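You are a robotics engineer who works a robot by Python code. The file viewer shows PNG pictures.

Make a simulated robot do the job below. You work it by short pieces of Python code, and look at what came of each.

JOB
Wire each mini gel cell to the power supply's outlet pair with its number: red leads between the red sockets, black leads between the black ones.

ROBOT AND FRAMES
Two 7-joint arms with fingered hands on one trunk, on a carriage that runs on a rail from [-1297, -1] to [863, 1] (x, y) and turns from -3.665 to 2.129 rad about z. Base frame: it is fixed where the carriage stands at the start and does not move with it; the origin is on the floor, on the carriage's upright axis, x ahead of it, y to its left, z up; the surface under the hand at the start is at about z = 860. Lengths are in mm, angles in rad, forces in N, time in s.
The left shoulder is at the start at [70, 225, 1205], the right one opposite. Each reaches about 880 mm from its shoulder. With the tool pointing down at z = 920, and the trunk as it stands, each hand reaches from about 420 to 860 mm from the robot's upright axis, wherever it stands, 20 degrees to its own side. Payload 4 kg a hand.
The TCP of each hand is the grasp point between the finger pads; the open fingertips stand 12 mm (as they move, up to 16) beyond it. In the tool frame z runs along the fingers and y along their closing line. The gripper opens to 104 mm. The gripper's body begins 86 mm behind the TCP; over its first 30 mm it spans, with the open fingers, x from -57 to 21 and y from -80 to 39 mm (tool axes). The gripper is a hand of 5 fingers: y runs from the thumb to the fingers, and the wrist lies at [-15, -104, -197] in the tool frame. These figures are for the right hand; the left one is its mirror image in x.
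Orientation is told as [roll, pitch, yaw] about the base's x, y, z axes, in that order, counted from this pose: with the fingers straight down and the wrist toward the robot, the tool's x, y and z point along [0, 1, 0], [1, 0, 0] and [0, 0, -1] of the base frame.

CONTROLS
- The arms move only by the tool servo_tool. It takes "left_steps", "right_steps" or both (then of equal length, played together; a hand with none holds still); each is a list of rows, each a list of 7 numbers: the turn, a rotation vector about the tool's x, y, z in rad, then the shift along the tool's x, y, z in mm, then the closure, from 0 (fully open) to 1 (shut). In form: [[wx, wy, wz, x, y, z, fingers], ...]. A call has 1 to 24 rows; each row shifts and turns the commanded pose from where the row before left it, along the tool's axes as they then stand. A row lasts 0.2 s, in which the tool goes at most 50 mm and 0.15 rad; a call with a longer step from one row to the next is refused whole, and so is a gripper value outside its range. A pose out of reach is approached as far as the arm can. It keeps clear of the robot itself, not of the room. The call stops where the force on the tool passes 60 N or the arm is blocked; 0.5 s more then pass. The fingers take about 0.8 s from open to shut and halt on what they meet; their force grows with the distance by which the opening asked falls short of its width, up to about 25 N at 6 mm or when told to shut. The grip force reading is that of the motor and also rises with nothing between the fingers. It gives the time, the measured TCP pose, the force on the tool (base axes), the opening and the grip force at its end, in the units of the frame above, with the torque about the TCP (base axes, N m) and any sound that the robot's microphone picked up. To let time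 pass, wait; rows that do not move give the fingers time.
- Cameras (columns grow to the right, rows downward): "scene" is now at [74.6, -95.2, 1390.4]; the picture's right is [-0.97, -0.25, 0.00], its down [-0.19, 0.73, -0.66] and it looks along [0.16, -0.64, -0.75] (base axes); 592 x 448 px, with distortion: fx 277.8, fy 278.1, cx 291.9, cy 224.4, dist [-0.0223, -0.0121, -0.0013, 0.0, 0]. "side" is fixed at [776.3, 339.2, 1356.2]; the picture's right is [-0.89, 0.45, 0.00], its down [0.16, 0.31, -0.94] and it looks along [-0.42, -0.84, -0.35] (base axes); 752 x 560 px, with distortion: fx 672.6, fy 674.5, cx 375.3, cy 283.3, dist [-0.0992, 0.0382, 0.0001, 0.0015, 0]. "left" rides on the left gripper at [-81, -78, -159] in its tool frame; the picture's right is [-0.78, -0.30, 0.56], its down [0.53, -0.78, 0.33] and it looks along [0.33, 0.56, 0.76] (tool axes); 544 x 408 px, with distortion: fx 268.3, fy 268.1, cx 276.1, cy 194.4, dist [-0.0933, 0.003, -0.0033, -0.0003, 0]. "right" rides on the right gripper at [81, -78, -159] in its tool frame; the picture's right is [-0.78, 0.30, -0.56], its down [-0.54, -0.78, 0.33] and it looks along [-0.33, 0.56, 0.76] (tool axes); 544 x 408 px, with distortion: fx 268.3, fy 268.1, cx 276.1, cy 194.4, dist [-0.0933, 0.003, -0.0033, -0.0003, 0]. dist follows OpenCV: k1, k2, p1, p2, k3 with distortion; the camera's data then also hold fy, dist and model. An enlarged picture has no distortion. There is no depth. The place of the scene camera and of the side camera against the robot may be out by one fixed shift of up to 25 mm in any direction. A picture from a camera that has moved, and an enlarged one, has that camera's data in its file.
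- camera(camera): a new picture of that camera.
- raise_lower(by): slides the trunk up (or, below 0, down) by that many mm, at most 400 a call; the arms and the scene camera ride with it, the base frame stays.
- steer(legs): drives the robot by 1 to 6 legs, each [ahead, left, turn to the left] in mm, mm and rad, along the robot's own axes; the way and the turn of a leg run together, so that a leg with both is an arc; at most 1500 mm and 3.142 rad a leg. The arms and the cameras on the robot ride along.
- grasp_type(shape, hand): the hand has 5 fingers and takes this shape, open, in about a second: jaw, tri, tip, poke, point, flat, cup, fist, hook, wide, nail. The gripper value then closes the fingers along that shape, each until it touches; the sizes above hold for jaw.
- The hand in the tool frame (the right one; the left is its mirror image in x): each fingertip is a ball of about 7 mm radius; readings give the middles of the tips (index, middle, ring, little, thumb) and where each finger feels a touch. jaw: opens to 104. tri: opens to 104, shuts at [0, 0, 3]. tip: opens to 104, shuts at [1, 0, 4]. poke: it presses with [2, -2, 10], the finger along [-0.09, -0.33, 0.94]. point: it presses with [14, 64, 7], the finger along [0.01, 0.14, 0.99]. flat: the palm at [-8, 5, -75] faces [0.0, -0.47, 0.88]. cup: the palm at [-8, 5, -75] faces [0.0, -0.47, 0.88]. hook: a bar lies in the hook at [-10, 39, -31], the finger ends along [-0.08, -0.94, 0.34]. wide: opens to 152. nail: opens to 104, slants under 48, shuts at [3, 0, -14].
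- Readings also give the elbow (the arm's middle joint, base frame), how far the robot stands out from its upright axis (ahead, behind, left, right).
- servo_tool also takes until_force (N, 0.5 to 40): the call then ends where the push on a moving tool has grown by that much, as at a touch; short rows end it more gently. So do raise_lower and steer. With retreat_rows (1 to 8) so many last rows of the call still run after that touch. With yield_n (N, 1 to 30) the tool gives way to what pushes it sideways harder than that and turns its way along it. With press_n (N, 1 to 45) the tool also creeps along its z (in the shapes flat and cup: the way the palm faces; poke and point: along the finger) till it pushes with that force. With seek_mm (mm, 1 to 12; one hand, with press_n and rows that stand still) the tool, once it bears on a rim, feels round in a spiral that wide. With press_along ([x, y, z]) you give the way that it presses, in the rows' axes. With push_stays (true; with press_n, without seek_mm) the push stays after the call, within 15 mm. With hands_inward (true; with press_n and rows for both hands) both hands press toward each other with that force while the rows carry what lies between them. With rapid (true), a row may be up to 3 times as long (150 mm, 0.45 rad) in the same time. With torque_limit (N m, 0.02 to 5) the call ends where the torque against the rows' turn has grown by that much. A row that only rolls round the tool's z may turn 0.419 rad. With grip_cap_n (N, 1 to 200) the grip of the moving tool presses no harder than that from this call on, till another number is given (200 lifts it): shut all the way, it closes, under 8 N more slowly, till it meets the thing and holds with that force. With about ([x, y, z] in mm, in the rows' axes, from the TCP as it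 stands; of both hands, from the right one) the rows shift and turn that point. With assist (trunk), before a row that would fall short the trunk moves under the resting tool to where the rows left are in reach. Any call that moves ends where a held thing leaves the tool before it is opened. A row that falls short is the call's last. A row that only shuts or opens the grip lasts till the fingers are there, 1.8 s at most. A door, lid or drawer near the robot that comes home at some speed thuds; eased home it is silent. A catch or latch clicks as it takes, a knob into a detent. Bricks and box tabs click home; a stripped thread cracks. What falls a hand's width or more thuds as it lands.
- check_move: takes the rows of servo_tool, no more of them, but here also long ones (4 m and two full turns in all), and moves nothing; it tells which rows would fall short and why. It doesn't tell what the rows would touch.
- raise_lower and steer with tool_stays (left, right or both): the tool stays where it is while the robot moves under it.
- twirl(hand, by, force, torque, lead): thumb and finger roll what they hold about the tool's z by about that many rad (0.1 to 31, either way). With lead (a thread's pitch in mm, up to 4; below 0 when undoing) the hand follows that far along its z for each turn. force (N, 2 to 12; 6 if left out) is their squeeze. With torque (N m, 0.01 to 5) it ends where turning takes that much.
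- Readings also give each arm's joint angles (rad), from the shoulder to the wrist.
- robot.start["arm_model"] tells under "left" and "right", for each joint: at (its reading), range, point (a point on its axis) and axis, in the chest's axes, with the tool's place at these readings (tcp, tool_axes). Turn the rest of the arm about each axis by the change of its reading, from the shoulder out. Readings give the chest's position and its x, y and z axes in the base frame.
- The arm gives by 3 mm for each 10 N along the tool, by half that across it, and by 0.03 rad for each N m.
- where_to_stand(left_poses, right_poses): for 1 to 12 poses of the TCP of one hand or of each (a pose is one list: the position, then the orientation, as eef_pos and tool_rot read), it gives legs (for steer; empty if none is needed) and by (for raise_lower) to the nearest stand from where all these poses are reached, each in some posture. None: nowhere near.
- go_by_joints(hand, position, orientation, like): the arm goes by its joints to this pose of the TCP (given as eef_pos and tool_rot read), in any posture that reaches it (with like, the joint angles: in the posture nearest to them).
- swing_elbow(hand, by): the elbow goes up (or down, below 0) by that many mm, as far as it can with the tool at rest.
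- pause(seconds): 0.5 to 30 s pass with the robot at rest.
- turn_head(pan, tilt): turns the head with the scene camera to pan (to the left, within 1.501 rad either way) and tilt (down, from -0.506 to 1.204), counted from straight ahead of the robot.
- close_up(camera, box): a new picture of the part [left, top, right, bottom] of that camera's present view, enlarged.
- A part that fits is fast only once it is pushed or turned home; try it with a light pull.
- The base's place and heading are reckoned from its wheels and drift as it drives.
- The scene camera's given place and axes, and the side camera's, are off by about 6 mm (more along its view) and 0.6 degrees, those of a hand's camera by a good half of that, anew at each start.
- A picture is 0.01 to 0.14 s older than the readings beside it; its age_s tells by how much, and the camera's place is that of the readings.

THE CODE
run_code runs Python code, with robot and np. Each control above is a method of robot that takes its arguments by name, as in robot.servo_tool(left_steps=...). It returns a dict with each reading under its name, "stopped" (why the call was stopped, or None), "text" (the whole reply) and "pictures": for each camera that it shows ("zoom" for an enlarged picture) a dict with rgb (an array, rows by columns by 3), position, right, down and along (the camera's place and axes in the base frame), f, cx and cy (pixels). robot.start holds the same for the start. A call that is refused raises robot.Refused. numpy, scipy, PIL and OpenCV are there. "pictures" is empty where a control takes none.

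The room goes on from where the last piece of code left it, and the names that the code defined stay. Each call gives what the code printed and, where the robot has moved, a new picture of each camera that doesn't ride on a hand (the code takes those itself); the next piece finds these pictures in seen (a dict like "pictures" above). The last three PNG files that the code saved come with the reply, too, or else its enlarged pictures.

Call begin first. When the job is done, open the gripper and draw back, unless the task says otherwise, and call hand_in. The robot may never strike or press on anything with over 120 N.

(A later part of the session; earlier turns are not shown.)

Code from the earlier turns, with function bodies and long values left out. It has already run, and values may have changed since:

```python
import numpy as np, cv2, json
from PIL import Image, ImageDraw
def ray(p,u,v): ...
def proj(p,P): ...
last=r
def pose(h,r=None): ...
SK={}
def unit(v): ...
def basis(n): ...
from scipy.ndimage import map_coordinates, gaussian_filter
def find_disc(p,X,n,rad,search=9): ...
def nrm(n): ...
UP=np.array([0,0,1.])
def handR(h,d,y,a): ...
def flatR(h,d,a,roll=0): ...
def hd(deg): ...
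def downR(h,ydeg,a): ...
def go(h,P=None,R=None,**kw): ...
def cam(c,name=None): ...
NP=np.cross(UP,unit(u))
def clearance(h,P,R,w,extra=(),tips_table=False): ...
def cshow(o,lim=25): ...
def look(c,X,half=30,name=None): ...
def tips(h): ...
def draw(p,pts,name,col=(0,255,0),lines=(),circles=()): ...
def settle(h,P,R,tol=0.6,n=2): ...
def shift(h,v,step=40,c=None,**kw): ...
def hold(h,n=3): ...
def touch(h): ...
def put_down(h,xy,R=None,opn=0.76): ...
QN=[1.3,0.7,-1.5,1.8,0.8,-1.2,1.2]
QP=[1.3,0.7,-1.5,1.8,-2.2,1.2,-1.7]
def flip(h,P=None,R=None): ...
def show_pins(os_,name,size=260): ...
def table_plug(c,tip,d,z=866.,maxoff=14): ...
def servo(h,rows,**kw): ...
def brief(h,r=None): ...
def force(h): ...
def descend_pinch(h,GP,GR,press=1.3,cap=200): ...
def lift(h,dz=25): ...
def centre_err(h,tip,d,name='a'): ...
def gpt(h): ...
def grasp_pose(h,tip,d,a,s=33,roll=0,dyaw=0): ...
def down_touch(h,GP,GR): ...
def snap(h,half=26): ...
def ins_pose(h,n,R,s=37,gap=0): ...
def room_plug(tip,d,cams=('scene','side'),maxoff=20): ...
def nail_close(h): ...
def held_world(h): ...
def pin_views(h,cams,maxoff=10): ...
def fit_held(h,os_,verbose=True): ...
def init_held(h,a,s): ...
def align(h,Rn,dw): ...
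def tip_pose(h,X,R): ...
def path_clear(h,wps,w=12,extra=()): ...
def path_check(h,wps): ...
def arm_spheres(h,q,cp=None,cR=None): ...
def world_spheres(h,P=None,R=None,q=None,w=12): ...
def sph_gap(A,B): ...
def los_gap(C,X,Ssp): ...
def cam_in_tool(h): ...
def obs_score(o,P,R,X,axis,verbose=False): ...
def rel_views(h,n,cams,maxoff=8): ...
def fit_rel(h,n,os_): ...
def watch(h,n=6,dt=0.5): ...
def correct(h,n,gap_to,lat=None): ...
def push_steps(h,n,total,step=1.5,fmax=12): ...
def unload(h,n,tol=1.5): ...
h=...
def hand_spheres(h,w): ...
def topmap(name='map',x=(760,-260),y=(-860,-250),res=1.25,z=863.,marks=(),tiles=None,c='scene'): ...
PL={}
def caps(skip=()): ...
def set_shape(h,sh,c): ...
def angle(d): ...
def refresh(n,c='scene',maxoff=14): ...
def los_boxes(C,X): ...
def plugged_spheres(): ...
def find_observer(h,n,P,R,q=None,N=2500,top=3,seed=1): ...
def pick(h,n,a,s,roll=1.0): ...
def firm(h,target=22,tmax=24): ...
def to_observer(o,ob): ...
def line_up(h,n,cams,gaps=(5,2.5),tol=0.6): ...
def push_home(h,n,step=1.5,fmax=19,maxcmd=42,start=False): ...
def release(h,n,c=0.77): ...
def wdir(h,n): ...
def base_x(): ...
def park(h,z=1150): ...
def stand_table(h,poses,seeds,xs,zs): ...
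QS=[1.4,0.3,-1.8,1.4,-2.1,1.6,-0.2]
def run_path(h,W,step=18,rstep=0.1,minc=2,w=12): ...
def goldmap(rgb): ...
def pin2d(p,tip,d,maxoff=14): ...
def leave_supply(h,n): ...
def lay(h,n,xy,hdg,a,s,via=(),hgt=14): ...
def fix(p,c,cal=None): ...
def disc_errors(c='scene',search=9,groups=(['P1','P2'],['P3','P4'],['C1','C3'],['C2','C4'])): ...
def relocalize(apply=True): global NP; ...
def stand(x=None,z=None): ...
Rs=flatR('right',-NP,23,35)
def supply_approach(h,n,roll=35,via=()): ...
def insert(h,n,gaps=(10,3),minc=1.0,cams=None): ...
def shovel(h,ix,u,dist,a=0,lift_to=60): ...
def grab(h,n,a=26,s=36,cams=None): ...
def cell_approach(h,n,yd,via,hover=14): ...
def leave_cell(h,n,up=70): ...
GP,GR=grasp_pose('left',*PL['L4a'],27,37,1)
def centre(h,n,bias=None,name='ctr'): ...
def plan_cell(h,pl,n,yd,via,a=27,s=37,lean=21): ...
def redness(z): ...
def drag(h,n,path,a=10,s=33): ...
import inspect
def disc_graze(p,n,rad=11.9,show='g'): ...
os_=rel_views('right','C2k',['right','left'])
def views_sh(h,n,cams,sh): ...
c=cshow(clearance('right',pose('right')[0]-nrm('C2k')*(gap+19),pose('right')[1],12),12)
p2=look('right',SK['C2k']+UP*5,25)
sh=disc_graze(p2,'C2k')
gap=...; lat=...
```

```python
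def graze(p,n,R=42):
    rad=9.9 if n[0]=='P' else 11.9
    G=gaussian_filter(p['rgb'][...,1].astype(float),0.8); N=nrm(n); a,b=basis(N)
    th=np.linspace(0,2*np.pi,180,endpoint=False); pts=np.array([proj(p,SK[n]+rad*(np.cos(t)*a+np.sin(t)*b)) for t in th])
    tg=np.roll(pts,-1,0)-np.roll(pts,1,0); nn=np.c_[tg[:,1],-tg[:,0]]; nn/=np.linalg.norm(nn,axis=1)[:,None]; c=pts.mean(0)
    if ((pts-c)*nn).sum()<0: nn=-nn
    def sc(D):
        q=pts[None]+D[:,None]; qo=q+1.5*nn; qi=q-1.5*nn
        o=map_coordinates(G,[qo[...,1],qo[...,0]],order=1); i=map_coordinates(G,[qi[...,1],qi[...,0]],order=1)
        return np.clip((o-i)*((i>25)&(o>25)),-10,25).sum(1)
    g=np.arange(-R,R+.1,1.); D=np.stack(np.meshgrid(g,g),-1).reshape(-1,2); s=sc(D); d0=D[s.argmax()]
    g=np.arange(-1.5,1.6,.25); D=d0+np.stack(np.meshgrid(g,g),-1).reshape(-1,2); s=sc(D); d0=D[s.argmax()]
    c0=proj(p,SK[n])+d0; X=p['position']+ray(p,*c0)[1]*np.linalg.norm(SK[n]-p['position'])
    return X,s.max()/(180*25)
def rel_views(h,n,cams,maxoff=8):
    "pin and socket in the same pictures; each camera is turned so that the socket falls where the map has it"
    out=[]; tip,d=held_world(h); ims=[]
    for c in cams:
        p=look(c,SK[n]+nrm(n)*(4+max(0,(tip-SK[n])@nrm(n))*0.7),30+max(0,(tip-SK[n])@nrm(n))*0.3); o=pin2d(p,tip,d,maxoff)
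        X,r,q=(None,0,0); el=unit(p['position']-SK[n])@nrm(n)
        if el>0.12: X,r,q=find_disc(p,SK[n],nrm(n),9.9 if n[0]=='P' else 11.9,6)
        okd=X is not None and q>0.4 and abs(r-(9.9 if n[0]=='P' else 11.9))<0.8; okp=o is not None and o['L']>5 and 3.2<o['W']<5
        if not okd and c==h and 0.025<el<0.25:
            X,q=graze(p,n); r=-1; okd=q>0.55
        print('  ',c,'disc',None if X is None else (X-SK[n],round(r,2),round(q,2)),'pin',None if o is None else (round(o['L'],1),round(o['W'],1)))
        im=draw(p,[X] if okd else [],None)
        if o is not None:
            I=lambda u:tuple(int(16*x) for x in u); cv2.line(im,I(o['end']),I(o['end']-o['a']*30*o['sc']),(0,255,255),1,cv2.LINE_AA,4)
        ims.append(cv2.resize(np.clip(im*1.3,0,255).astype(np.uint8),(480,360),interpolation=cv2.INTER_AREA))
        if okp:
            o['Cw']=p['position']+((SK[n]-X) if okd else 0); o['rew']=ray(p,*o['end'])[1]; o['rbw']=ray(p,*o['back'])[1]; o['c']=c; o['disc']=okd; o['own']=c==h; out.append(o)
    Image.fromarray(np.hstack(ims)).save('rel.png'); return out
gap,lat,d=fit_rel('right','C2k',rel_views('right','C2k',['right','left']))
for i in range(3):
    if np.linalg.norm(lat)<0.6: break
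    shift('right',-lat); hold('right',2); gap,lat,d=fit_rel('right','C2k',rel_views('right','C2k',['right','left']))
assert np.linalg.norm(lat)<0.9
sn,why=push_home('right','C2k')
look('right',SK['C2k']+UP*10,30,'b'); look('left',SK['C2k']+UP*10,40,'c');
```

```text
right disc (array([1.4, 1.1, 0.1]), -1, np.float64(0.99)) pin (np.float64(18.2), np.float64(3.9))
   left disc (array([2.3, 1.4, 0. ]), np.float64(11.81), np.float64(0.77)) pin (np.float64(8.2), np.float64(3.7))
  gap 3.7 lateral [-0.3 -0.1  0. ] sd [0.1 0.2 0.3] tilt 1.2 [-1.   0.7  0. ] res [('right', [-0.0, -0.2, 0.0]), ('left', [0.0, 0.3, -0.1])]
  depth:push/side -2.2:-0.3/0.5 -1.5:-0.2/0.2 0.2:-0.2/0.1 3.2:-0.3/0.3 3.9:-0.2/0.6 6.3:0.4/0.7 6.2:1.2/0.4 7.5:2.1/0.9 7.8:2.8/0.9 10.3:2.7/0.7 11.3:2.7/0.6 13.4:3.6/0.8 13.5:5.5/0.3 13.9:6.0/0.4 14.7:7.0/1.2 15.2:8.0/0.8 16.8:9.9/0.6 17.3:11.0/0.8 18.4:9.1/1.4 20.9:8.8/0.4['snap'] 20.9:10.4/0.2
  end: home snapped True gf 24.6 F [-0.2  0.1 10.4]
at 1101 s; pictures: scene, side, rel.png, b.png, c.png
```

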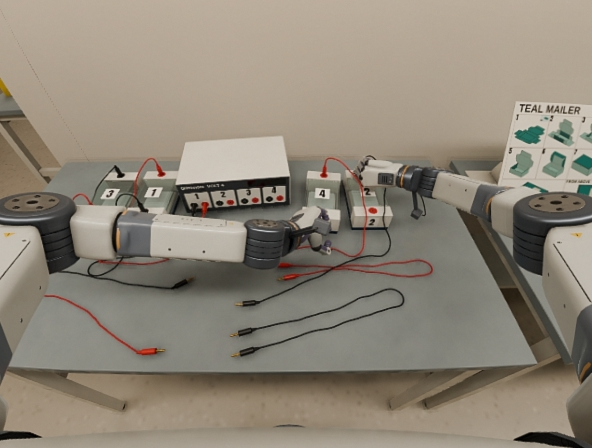

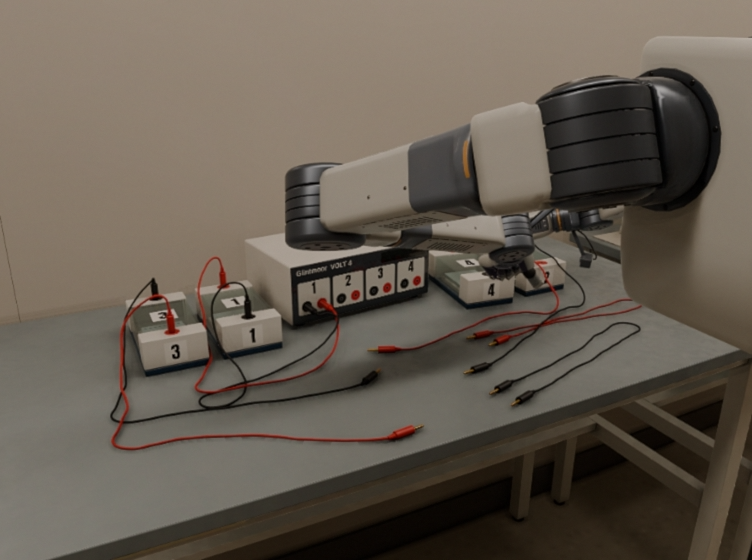

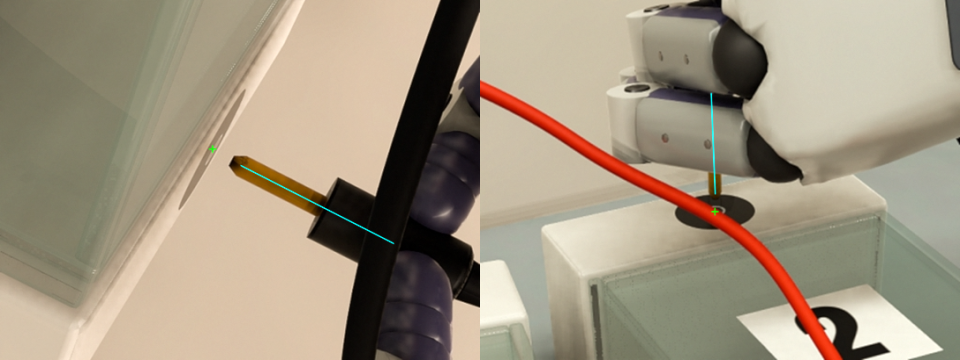

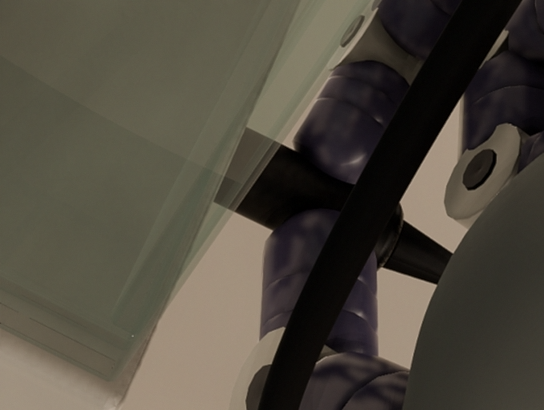

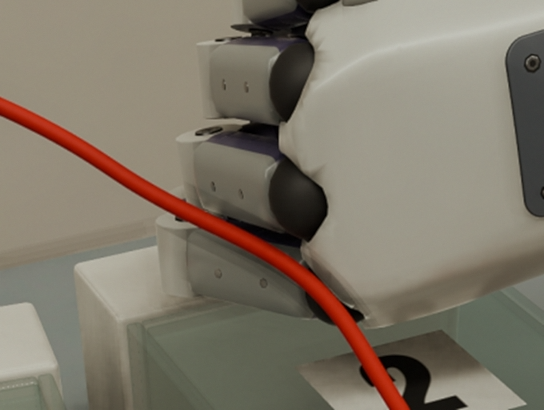

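```python
p=cam('right'); Image.fromarray(cv2.resize(np.clip(p['rgb']*1.5,0,255).astype(np.uint8),None,fx=2,fy=2,interpolation=cv2.INTER_CUBIC)).save('a.png')
look('scene',SK['C2k']+UP*30+np.array([-30,0,0]),110,'b'); look('left',SK['C2k']+UP*40+np.array([-30,0,0]),110,'c');
```

```text
at 1101 s; pictures: a.png, b.png, c.png
```

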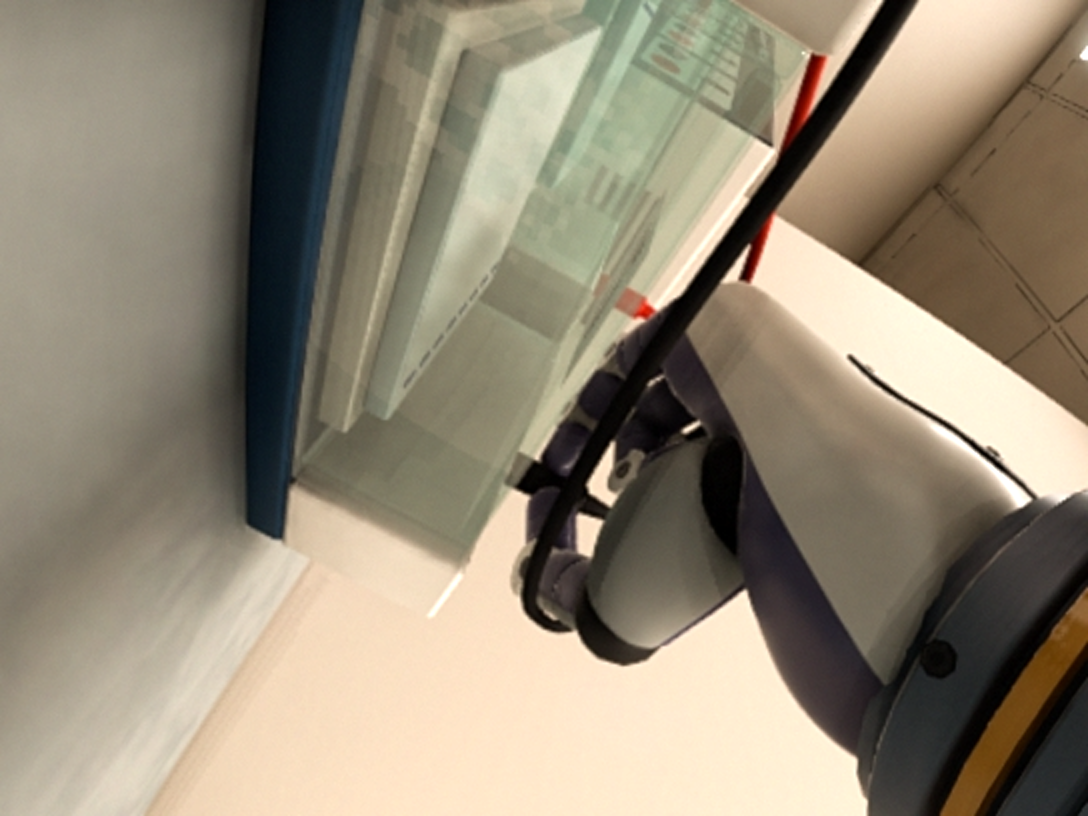

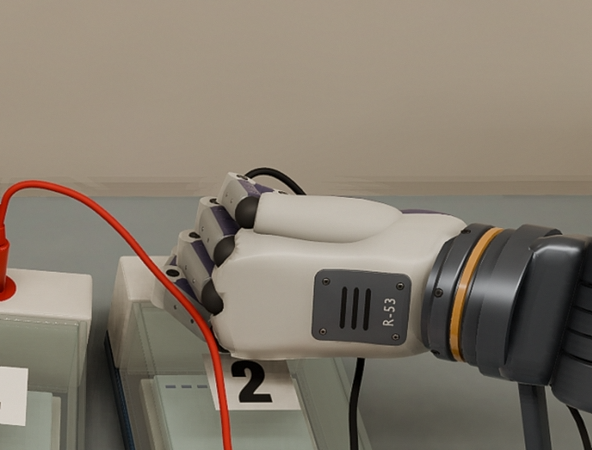

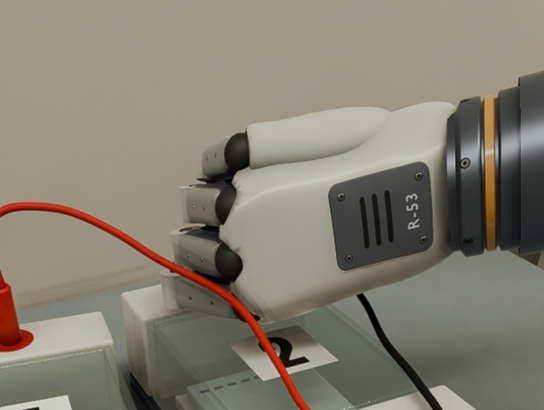

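```python
release('right','C2k'); w=wdir('right','C2k'); print(w)
r=shift('right',w*22+UP*3,step=4,until_force=2.5); hold('right'); brief('right'); print(r['stopped'],touch('right'))
p=cam('right'); Image.fromarray(cv2.resize(np.clip(p['rgb']*1.5,0,255).astype(np.uint8),None,fx=2,fy=2,interpolation=cv2.INTER_CUBIC)).save('a.png')
look('scene',SK['C2k']+UP*30+np.array([-30,0,0]),110,'b'); look('left',SK['C2k']+UP*40+np.array([-30,0,0]),110,'c');
```

```text
right t 1105.4 pos [-90.1, -795.5, 937.4] F [-0.12, 1.35, 0.92] w 0.7 gf 12.4 
right t 1107.1 pos [-91.8, -797.1, 936.7] F [0.01, -0.01, 0.07] w 24.9 gf 0.1 
   None
[-0.2  1.   0. ]
right t 1109.5 pos [-95.4, -775.3, 939.9] F [0.09, 0.14, 0.03] w 24.9 gf 0.2 
None None
at 1110 s; pictures: scene, side, a.png, b.png, c.png
```

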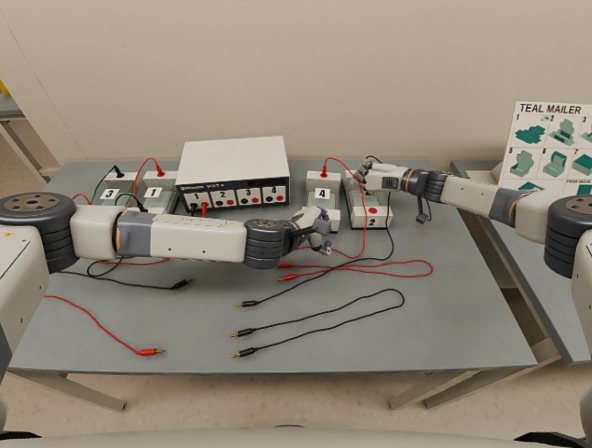

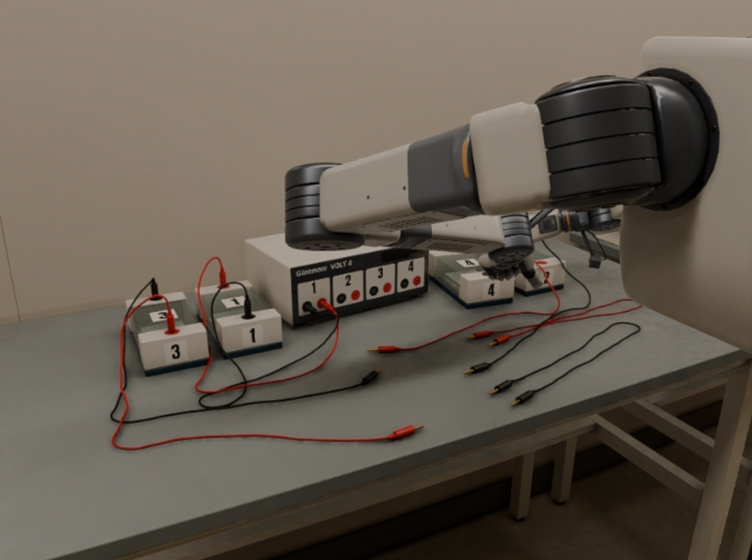

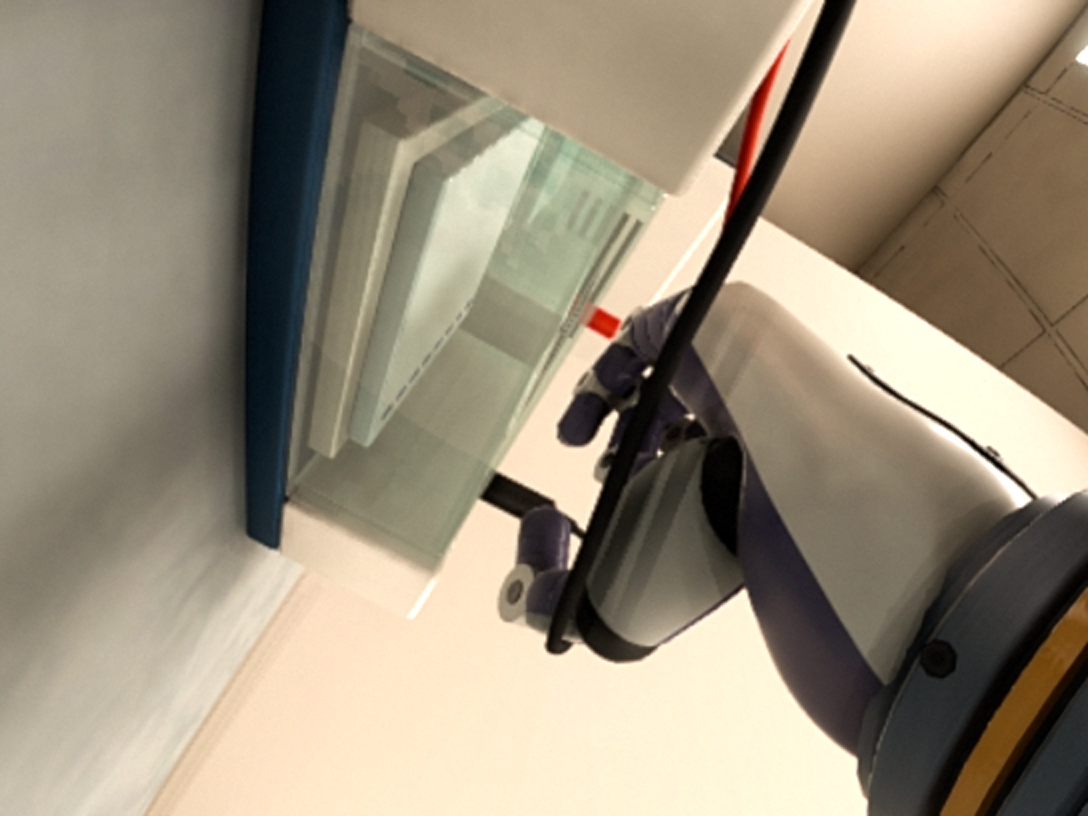

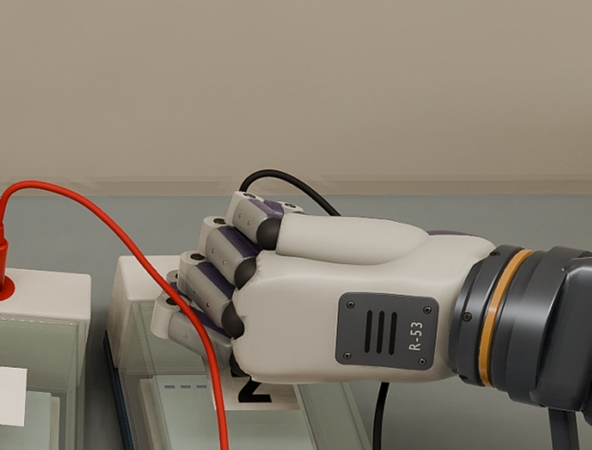

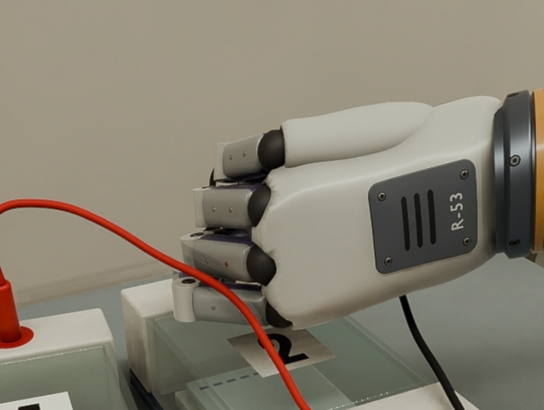

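```python
P,R=pose('right')
for dv in [w*25+UP*5, w*45+UP*15, w*60+UP*60]: print(cshow(clearance('right',P+dv,R,25),25))
r=shift('right',w*25+UP*6,step=5,until_force=2.5); print(r['stopped']); r=shift('right',w*20+UP*14,step=5,until_force=2.5); hold('right'); brief('right'); print(r['stopped'],touch('right'))
p=cam('right'); Image.fromarray(cv2.resize(np.clip(p['rgb']*1.5,0,255).astype(np.uint8),None,fx=2,fy=2,interpolation=cv2.INTER_CUBIC)).save('a.png')
look('scene',SK['C2k']+UP*30+np.array([-30,0,0]),110,'b'); look('left',SK['C2k']+UP*40+np.array([-30,0,0]),110,'c');
```

```text
{'C2': 17.2}
{}
{}
None
right t 1113.3 pos [-107.0, -730.8, 959.3] F [-0.28, 0.43, -0.15] w 24.9 gf 0.1 
None None
at 1113 s; pictures: scene, side, a.png, b.png, c.png
```

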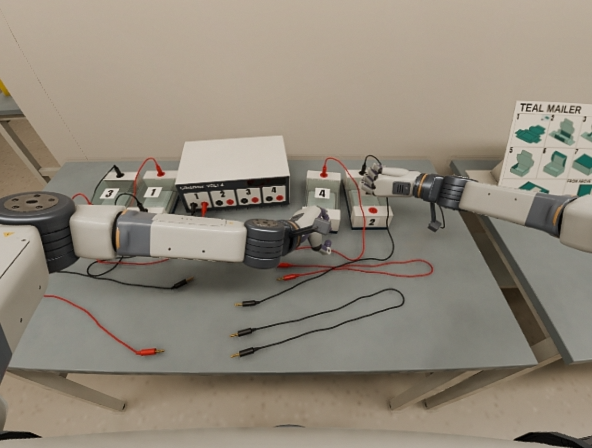

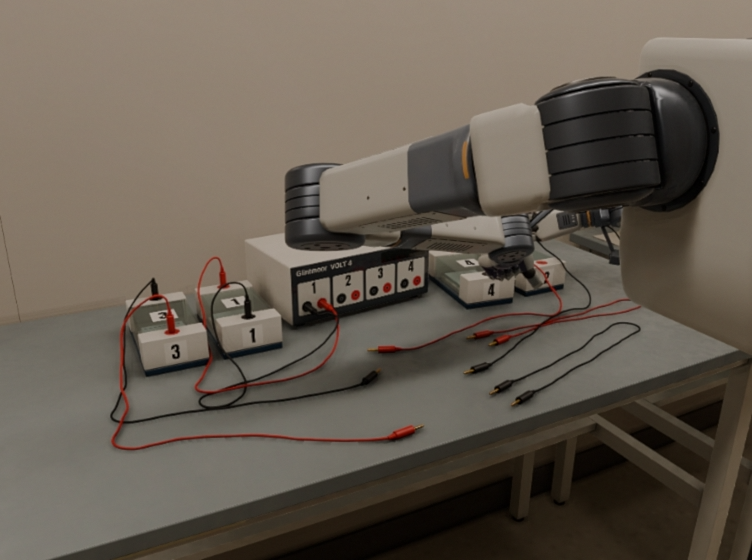

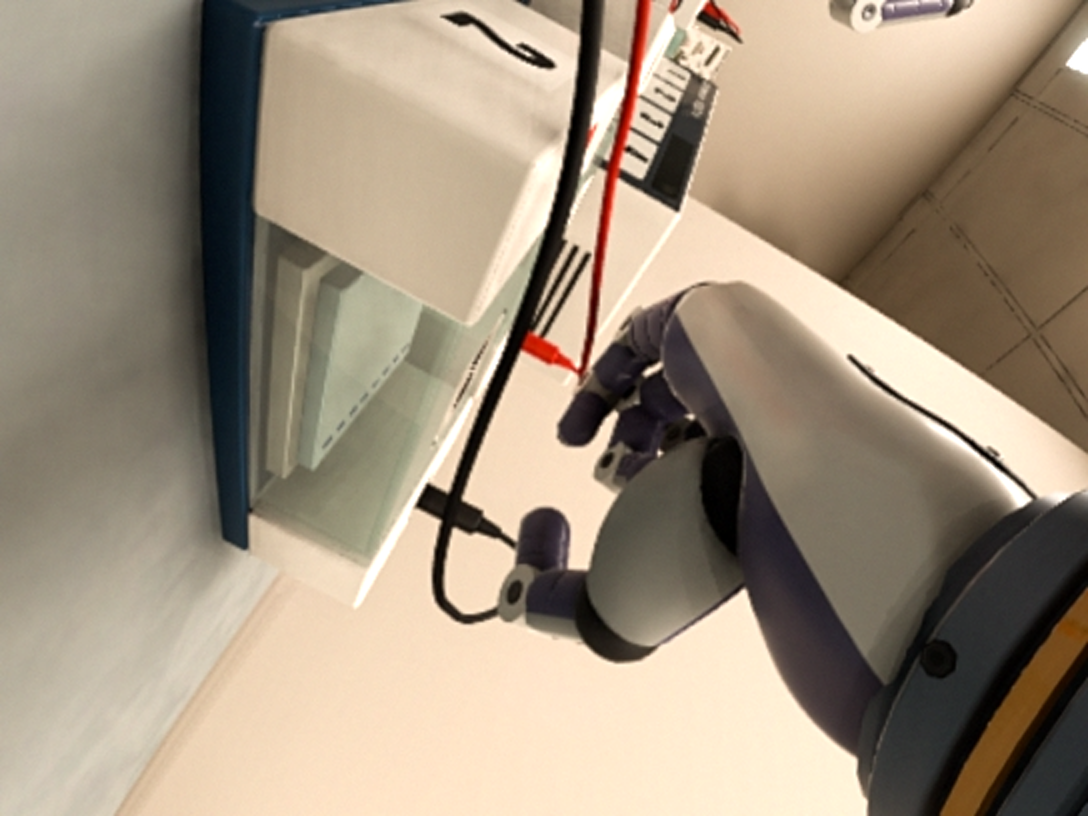

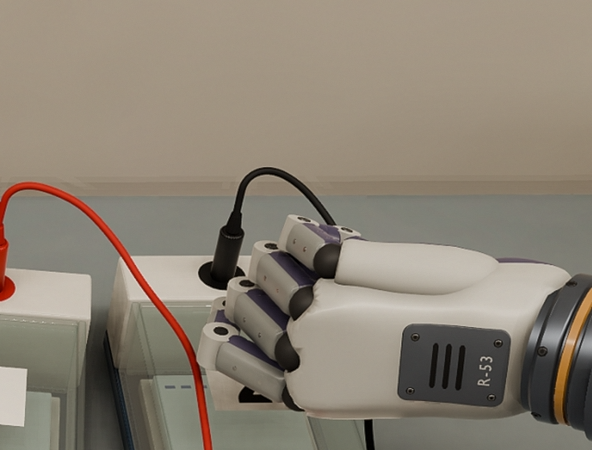

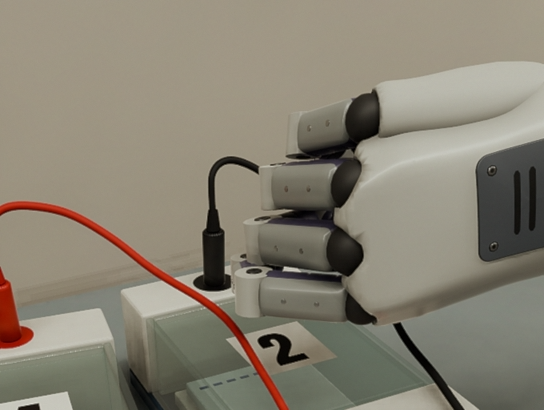

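```python
r=shift('right',UP*80+w*10,step=10,until_force=2.5); print(r['stopped'])
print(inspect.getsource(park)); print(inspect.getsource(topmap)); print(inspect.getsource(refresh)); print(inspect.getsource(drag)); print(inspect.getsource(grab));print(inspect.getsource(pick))
park('left'); park('right')
topmap(x=(-300,450),y=(-850,-250),res=1.5)
```

```text
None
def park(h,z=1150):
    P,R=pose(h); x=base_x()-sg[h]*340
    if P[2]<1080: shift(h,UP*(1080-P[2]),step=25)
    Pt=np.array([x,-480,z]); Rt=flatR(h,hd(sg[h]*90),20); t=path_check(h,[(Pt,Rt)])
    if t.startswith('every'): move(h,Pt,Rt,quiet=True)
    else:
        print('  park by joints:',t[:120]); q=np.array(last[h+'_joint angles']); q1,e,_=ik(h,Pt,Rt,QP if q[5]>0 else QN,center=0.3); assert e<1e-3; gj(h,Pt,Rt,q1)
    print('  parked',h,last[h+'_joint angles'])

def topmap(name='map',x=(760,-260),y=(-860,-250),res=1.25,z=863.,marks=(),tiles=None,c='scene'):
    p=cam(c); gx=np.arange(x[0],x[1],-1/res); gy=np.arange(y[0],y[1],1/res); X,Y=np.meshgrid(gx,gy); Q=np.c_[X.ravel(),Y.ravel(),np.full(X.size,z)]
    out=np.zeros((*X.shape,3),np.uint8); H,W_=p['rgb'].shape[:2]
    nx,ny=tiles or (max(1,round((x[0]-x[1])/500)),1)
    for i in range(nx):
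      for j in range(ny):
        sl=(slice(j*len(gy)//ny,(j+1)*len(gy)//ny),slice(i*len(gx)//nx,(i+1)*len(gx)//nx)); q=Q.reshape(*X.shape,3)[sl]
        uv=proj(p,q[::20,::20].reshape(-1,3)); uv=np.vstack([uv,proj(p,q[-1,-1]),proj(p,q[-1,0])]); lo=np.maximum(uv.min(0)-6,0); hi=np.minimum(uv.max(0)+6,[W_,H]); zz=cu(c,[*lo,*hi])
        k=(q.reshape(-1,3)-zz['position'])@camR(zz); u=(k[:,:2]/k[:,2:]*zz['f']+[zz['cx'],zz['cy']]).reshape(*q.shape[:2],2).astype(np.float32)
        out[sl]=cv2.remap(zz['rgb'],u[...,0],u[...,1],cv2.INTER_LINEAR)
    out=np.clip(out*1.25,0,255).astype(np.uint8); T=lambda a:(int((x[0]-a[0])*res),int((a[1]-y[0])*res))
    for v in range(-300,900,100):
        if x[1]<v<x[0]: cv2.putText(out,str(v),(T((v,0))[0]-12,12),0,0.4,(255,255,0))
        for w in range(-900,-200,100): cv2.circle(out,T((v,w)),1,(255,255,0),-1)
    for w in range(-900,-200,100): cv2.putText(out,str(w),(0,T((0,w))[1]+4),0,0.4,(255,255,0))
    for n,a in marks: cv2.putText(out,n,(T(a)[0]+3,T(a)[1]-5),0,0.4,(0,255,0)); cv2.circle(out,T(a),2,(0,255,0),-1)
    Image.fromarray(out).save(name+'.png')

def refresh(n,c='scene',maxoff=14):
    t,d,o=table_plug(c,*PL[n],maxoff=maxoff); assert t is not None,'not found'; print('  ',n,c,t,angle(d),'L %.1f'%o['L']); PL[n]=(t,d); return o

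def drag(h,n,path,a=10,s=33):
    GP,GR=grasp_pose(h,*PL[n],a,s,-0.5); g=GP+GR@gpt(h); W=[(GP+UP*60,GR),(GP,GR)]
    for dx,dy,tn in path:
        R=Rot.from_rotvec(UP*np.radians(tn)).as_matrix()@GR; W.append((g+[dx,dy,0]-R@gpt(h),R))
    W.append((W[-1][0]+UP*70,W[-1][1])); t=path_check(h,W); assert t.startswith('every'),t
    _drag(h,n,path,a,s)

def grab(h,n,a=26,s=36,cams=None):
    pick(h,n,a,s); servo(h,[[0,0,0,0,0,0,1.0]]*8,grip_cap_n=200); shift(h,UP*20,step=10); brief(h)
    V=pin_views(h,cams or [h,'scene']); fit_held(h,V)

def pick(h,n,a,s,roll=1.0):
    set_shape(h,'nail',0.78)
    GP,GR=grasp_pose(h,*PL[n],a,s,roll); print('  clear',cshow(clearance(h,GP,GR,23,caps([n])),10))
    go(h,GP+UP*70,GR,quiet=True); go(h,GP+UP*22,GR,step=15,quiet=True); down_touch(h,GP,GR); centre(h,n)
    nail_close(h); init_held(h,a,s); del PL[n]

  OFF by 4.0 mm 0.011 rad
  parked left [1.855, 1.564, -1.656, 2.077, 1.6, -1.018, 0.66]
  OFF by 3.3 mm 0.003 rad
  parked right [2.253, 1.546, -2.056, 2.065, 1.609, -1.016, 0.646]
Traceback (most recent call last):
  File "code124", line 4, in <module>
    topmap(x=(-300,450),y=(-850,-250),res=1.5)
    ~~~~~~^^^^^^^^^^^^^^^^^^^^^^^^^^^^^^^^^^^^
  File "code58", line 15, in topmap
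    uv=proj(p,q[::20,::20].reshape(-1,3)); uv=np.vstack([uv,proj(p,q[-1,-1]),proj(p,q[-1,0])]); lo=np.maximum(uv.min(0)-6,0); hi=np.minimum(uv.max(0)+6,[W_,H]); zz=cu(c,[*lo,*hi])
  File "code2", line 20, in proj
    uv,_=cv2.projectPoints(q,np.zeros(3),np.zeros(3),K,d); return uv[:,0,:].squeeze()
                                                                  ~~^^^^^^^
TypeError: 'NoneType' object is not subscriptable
at 1126 s; pictures: scene, side
```

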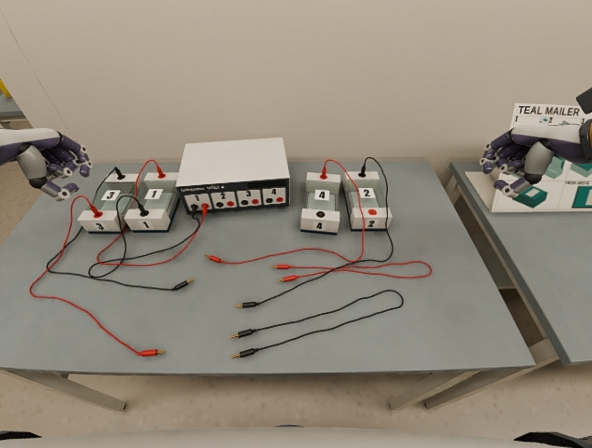

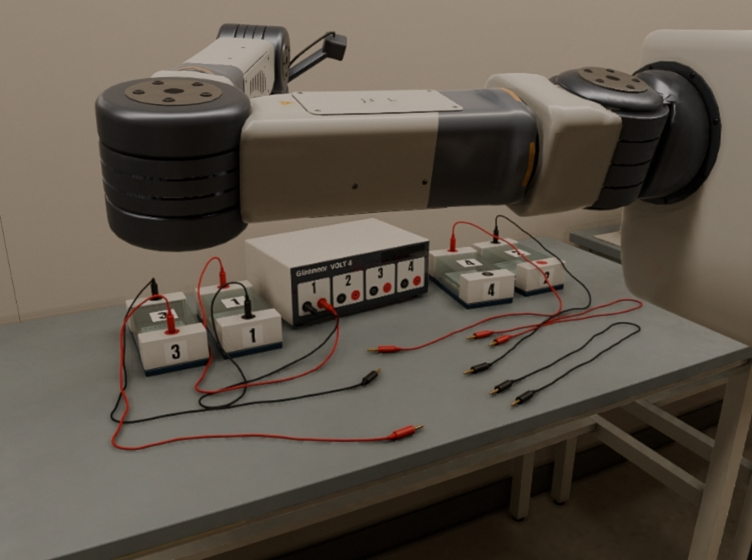

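```python
for n in list(PL):
    try: refresh(n)
    except AssertionError as e: print(n,e,PL[n])
topmap(x=(450,-300),y=(-850,-250),res=1.6,marks=[(n,PL[n][0]) for n in PL],tiles=(2,2))
```

```text
L3b scene [ 351.8 -466.2  866. ] -57 L 20.0
   L4b scene [ 373.8 -298.7  866. ] -85 L 19.5
   R1b scene [ 341.3 -535.1  866. ] 67 L 13.8
   R2a scene [ 171.8 -499.1  866. ] 88 L 17.0
   R2b scene [ 154.4 -458.7  866. ] 102 L 17.8
   R3b scene [ 245.8 -396.1  866. ] 95 L 17.6
   R4a scene [ 247.7 -326.8  866. ] 105 L 18.6
   R4b scene [ 240.2 -287.   866. ] 106 L 18.8
at 1126 s; pictures: map.png
```

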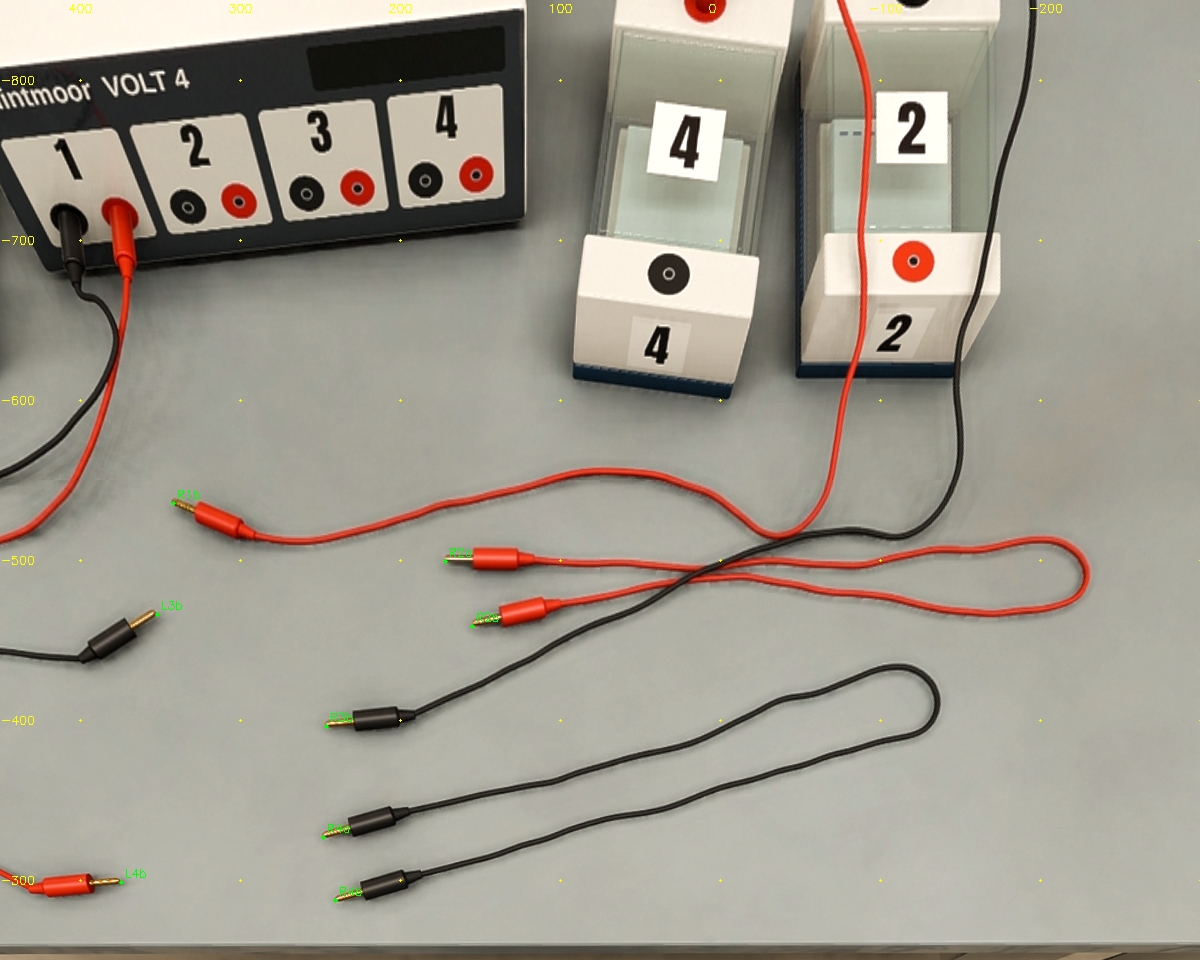

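```python
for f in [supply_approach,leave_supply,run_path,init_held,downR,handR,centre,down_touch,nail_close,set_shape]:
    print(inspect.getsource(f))
print(QN,QP,QS,QC)
h='right'; init_held(h,23,36); Rs=flatR(h,-NP,23,35)
GP,GR=grasp_pose(h,*PL['R3b'],27,37,1); G1=grasp_pose(h,*PL['R1b'],5,33,-0.5)
poses=[G1,(GP,GR),tip_pose(h,[430,-480,1180],flatR(h,hd(50),23,10)),tip_pose(h,SK['P2k']+NP*70+UP*20,Rs),tip_pose(h,SK['P2k']-NP*20,Rs)]
for sd in [QP,QN]:
    print('seed'); stand_table(h,poses,[sd,sd,sd,QS,QS],[330,380,430,480],[1260,1310,1350])
```

```text
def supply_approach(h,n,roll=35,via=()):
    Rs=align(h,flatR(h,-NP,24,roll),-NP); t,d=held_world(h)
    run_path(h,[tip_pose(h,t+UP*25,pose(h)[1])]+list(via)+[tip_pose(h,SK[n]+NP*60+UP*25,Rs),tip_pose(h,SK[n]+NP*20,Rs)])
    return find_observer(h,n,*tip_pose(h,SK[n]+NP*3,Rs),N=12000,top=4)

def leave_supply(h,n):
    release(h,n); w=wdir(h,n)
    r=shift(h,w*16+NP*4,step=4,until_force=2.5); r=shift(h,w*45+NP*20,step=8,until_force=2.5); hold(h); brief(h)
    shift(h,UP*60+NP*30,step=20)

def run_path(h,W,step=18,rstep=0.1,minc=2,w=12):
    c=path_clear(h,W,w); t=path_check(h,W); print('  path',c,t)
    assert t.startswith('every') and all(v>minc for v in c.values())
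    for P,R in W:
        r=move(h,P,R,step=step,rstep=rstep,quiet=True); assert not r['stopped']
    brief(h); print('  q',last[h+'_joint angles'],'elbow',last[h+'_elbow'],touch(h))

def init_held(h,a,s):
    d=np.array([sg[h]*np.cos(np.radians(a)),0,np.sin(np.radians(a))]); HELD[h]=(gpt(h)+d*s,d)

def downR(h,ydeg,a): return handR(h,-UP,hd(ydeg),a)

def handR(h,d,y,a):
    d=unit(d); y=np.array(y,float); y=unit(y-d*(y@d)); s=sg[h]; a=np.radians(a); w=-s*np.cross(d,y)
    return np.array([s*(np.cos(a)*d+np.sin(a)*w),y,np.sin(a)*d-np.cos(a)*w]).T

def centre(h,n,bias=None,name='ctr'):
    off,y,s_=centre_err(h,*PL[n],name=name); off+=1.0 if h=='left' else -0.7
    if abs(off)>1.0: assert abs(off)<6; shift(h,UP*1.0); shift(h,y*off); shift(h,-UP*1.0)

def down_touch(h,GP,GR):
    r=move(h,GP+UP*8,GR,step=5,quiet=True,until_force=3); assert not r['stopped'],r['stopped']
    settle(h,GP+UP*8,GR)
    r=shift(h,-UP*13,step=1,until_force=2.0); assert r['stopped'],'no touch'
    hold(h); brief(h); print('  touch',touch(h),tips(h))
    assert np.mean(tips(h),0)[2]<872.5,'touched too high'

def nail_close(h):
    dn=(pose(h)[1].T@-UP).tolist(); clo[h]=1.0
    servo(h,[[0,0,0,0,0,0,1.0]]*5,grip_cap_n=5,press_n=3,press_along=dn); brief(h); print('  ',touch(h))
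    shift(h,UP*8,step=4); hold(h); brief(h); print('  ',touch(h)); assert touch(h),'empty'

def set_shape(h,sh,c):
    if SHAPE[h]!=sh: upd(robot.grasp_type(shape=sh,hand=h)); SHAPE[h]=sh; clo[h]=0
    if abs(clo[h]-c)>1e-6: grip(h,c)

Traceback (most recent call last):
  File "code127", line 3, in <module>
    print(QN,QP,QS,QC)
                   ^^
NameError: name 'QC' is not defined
at 1126 s; pictures: none, as the robot has not moved
```

```python
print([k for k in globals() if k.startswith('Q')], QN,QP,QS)
h='right'; init_held(h,23,36); Rs=flatR(h,-NP,23,35)
GP,GR=grasp_pose(h,*PL['R3b'],27,37,1); G1=grasp_pose(h,*PL['R1b'],5,33,-0.5)
poses=[G1,(GP,GR),tip_pose(h,[430,-480,1180],flatR(h,hd(50),23,10)),tip_pose(h,SK['P2k']+NP*70+UP*20,Rs),tip_pose(h,SK['P2k']-NP*20,Rs)]
for sd in [QP,QN]:
    print('seed'); stand_table(h,poses,[sd,sd,sd,QS,QS],[330,380,430,480],[1260,1310,1350])
```

```text
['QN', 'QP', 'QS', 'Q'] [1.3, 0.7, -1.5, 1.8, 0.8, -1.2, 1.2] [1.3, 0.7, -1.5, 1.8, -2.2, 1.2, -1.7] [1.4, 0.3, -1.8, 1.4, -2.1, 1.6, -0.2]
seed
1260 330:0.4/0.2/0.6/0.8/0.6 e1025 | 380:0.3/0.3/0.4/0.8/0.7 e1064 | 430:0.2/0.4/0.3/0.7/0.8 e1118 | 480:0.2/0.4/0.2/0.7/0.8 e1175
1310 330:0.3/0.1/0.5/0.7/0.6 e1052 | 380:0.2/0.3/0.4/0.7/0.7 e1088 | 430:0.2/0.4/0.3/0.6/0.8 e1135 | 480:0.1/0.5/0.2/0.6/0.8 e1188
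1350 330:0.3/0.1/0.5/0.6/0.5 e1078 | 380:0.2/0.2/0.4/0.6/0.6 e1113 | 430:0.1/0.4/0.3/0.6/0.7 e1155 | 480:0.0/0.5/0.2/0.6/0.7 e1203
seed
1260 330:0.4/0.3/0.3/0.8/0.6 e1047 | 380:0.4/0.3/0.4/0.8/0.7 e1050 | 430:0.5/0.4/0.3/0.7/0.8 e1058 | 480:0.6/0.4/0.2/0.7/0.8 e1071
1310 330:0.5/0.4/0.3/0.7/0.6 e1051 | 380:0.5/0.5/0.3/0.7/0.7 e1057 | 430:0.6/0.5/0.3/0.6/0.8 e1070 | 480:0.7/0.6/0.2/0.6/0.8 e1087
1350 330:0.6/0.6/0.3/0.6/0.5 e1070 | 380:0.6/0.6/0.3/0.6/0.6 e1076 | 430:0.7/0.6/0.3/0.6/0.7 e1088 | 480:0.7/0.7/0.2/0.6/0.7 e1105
at 1126 s; pictures: none, as the robot has not moved
```

```python
stand(420,1280)
h='right'
print(last['right_joint angles'],pose(h)[0])
go(h,[230,-480,1130],flatR(h,hd(85),15),quiet=True)
flip(h); print(last['right_joint angles'])
for n in ['R1b','R3b','L3b']:
    try: refresh(n)
    except AssertionError as e: print(n,e)
print({k:np.round(v).tolist() for k,v in SK.items()})
```

```text
stopped None
  base [426.2, 0.6, -1.575] [422.9, 0.6, 1277.0]
  reloc 8 discs: shift [ 0.1 -0. ] turn 0.5 mrad res {}
[2.258, 1.545, -2.059, 2.061, 1.613, -1.018, 0.646] [  78.3 -482.  1163.9]
right t 1136.7 pos [231.1, -479.9, 1128.9] F [0.5, 0.1, -0.9] w 24.9 gf 0.2 
  q [1.59, 1.164, -1.449, 2.309, -2.025, 1.243, -1.754] elbow [-106.8, -220.1, 1283.7]
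[1.59, 1.164, -1.449, 2.309, -2.025, 1.243, -1.754]
   R1b scene [ 341.5 -535.   866. ] 67 L 17.7
   R3b scene [ 246.3 -396.   866. ] 96 L 19.0
   L3b scene [ 352.  -466.5  866. ] -57 L 15.9
{'P1k': [389.0, -676.0, 900.0], 'P1r': [359.0, -679.0, 900.0], 'P2k': [319.0, -683.0, 900.0], 'P2r': [290.0, -687.0, 900.0], 'P3k': [250.0, -691.0, 900.0], 'P3r': [220.0, -695.0, 900.0], 'P4k': [180.0, -699.0, 900.0], 'P4r': [151.0, -702.0, 900.0], 'C3r': [631.0, -627.0, 920.0], 'C3k': [630.0, -782.0, 920.0], 'C1k': [508.0, -631.0, 920.0], 'C1r': [508.0, -786.0, 920.0], 'C4r': [21.0, -779.0, 920.0], 'C4k': [41.0, -625.0, 920.0], 'C2k': [-97.0, -788.0, 920.0], 'C2r': [-97.0, -633.0, 920.0]}
at 1137 s; pictures: scene, side, 1833_zoom.png, 1835_zoom.png, 1837_zoom.png
```

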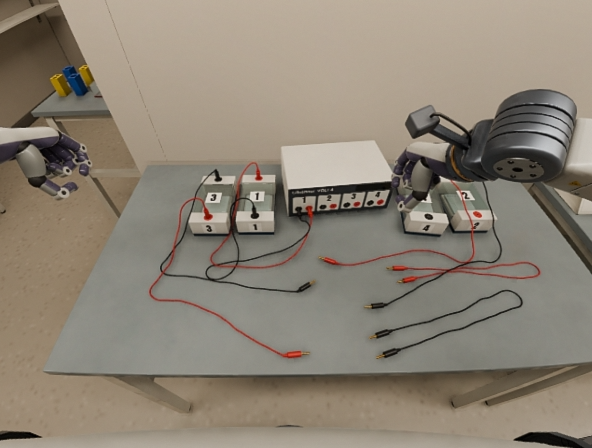

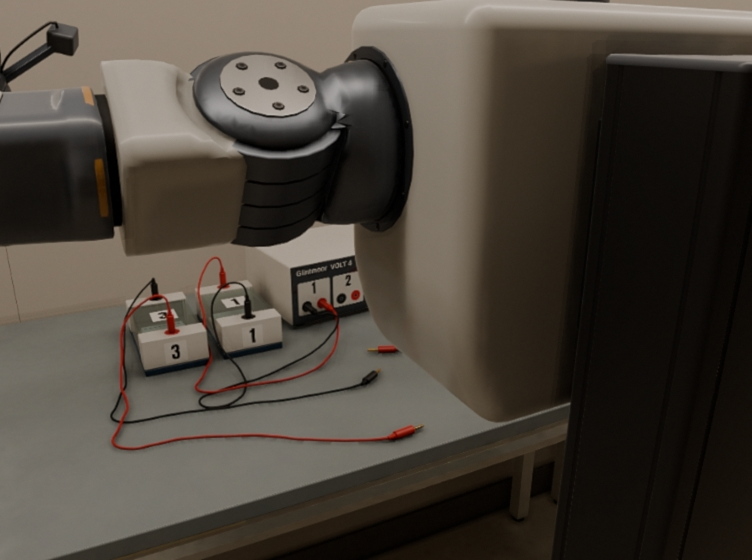

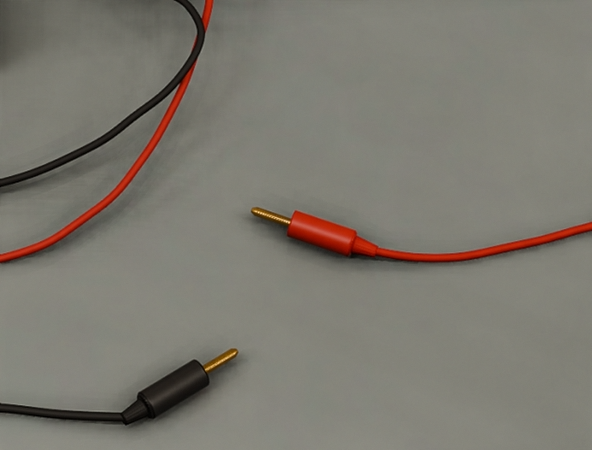

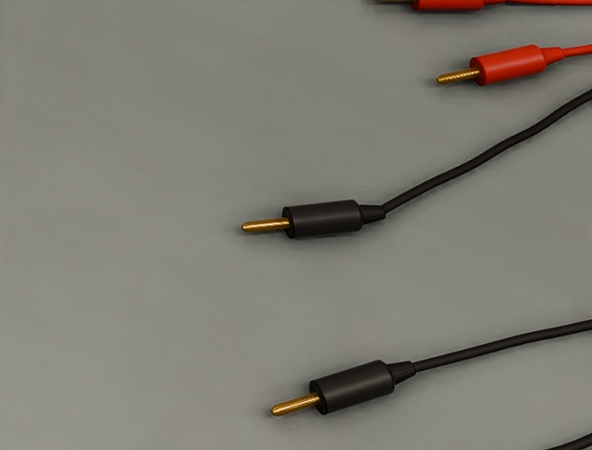

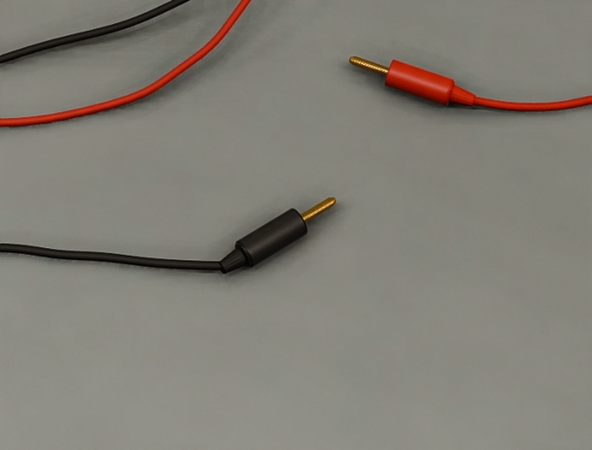

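```python
set_shape('right','tip',0.78)
drag('right','R1b',[(-8,30,18),(-23,60,35)],a=5,s=33)
print(last['right_joint angles'])
```

```text
clear {}
right t 1148.0 pos [310.2, -522.3, 871.6] F [-0.37, -0.32, 0.43] w 23.1 gf 0.0 
  touch None [array([ 303. , -539.1,  867.8]), array([ 318.4, -504.1,  868.2])]
  hand cam: tip [ 343.  -535.4  866. ] s 35.1, plug off toward index 0.1, yaw -0.8
   [[1.7, 5.6, 6.1], None, None, None, [0.4, -6.2, 3.0]] 4.6 [ 0.3 -0.2  0.6]
   [[0.9, 5.8, 5.0], None, None, None, [0.3, -6.1, 4.0]]
   R1b right [ 322.8 -458.4  866. ] 102 L 17.8
[1.41, 0.908, -1.901, 2.222, -2.616, 1.037, -1.646]
at 1158 s; pictures: scene, side, ctr.png
```

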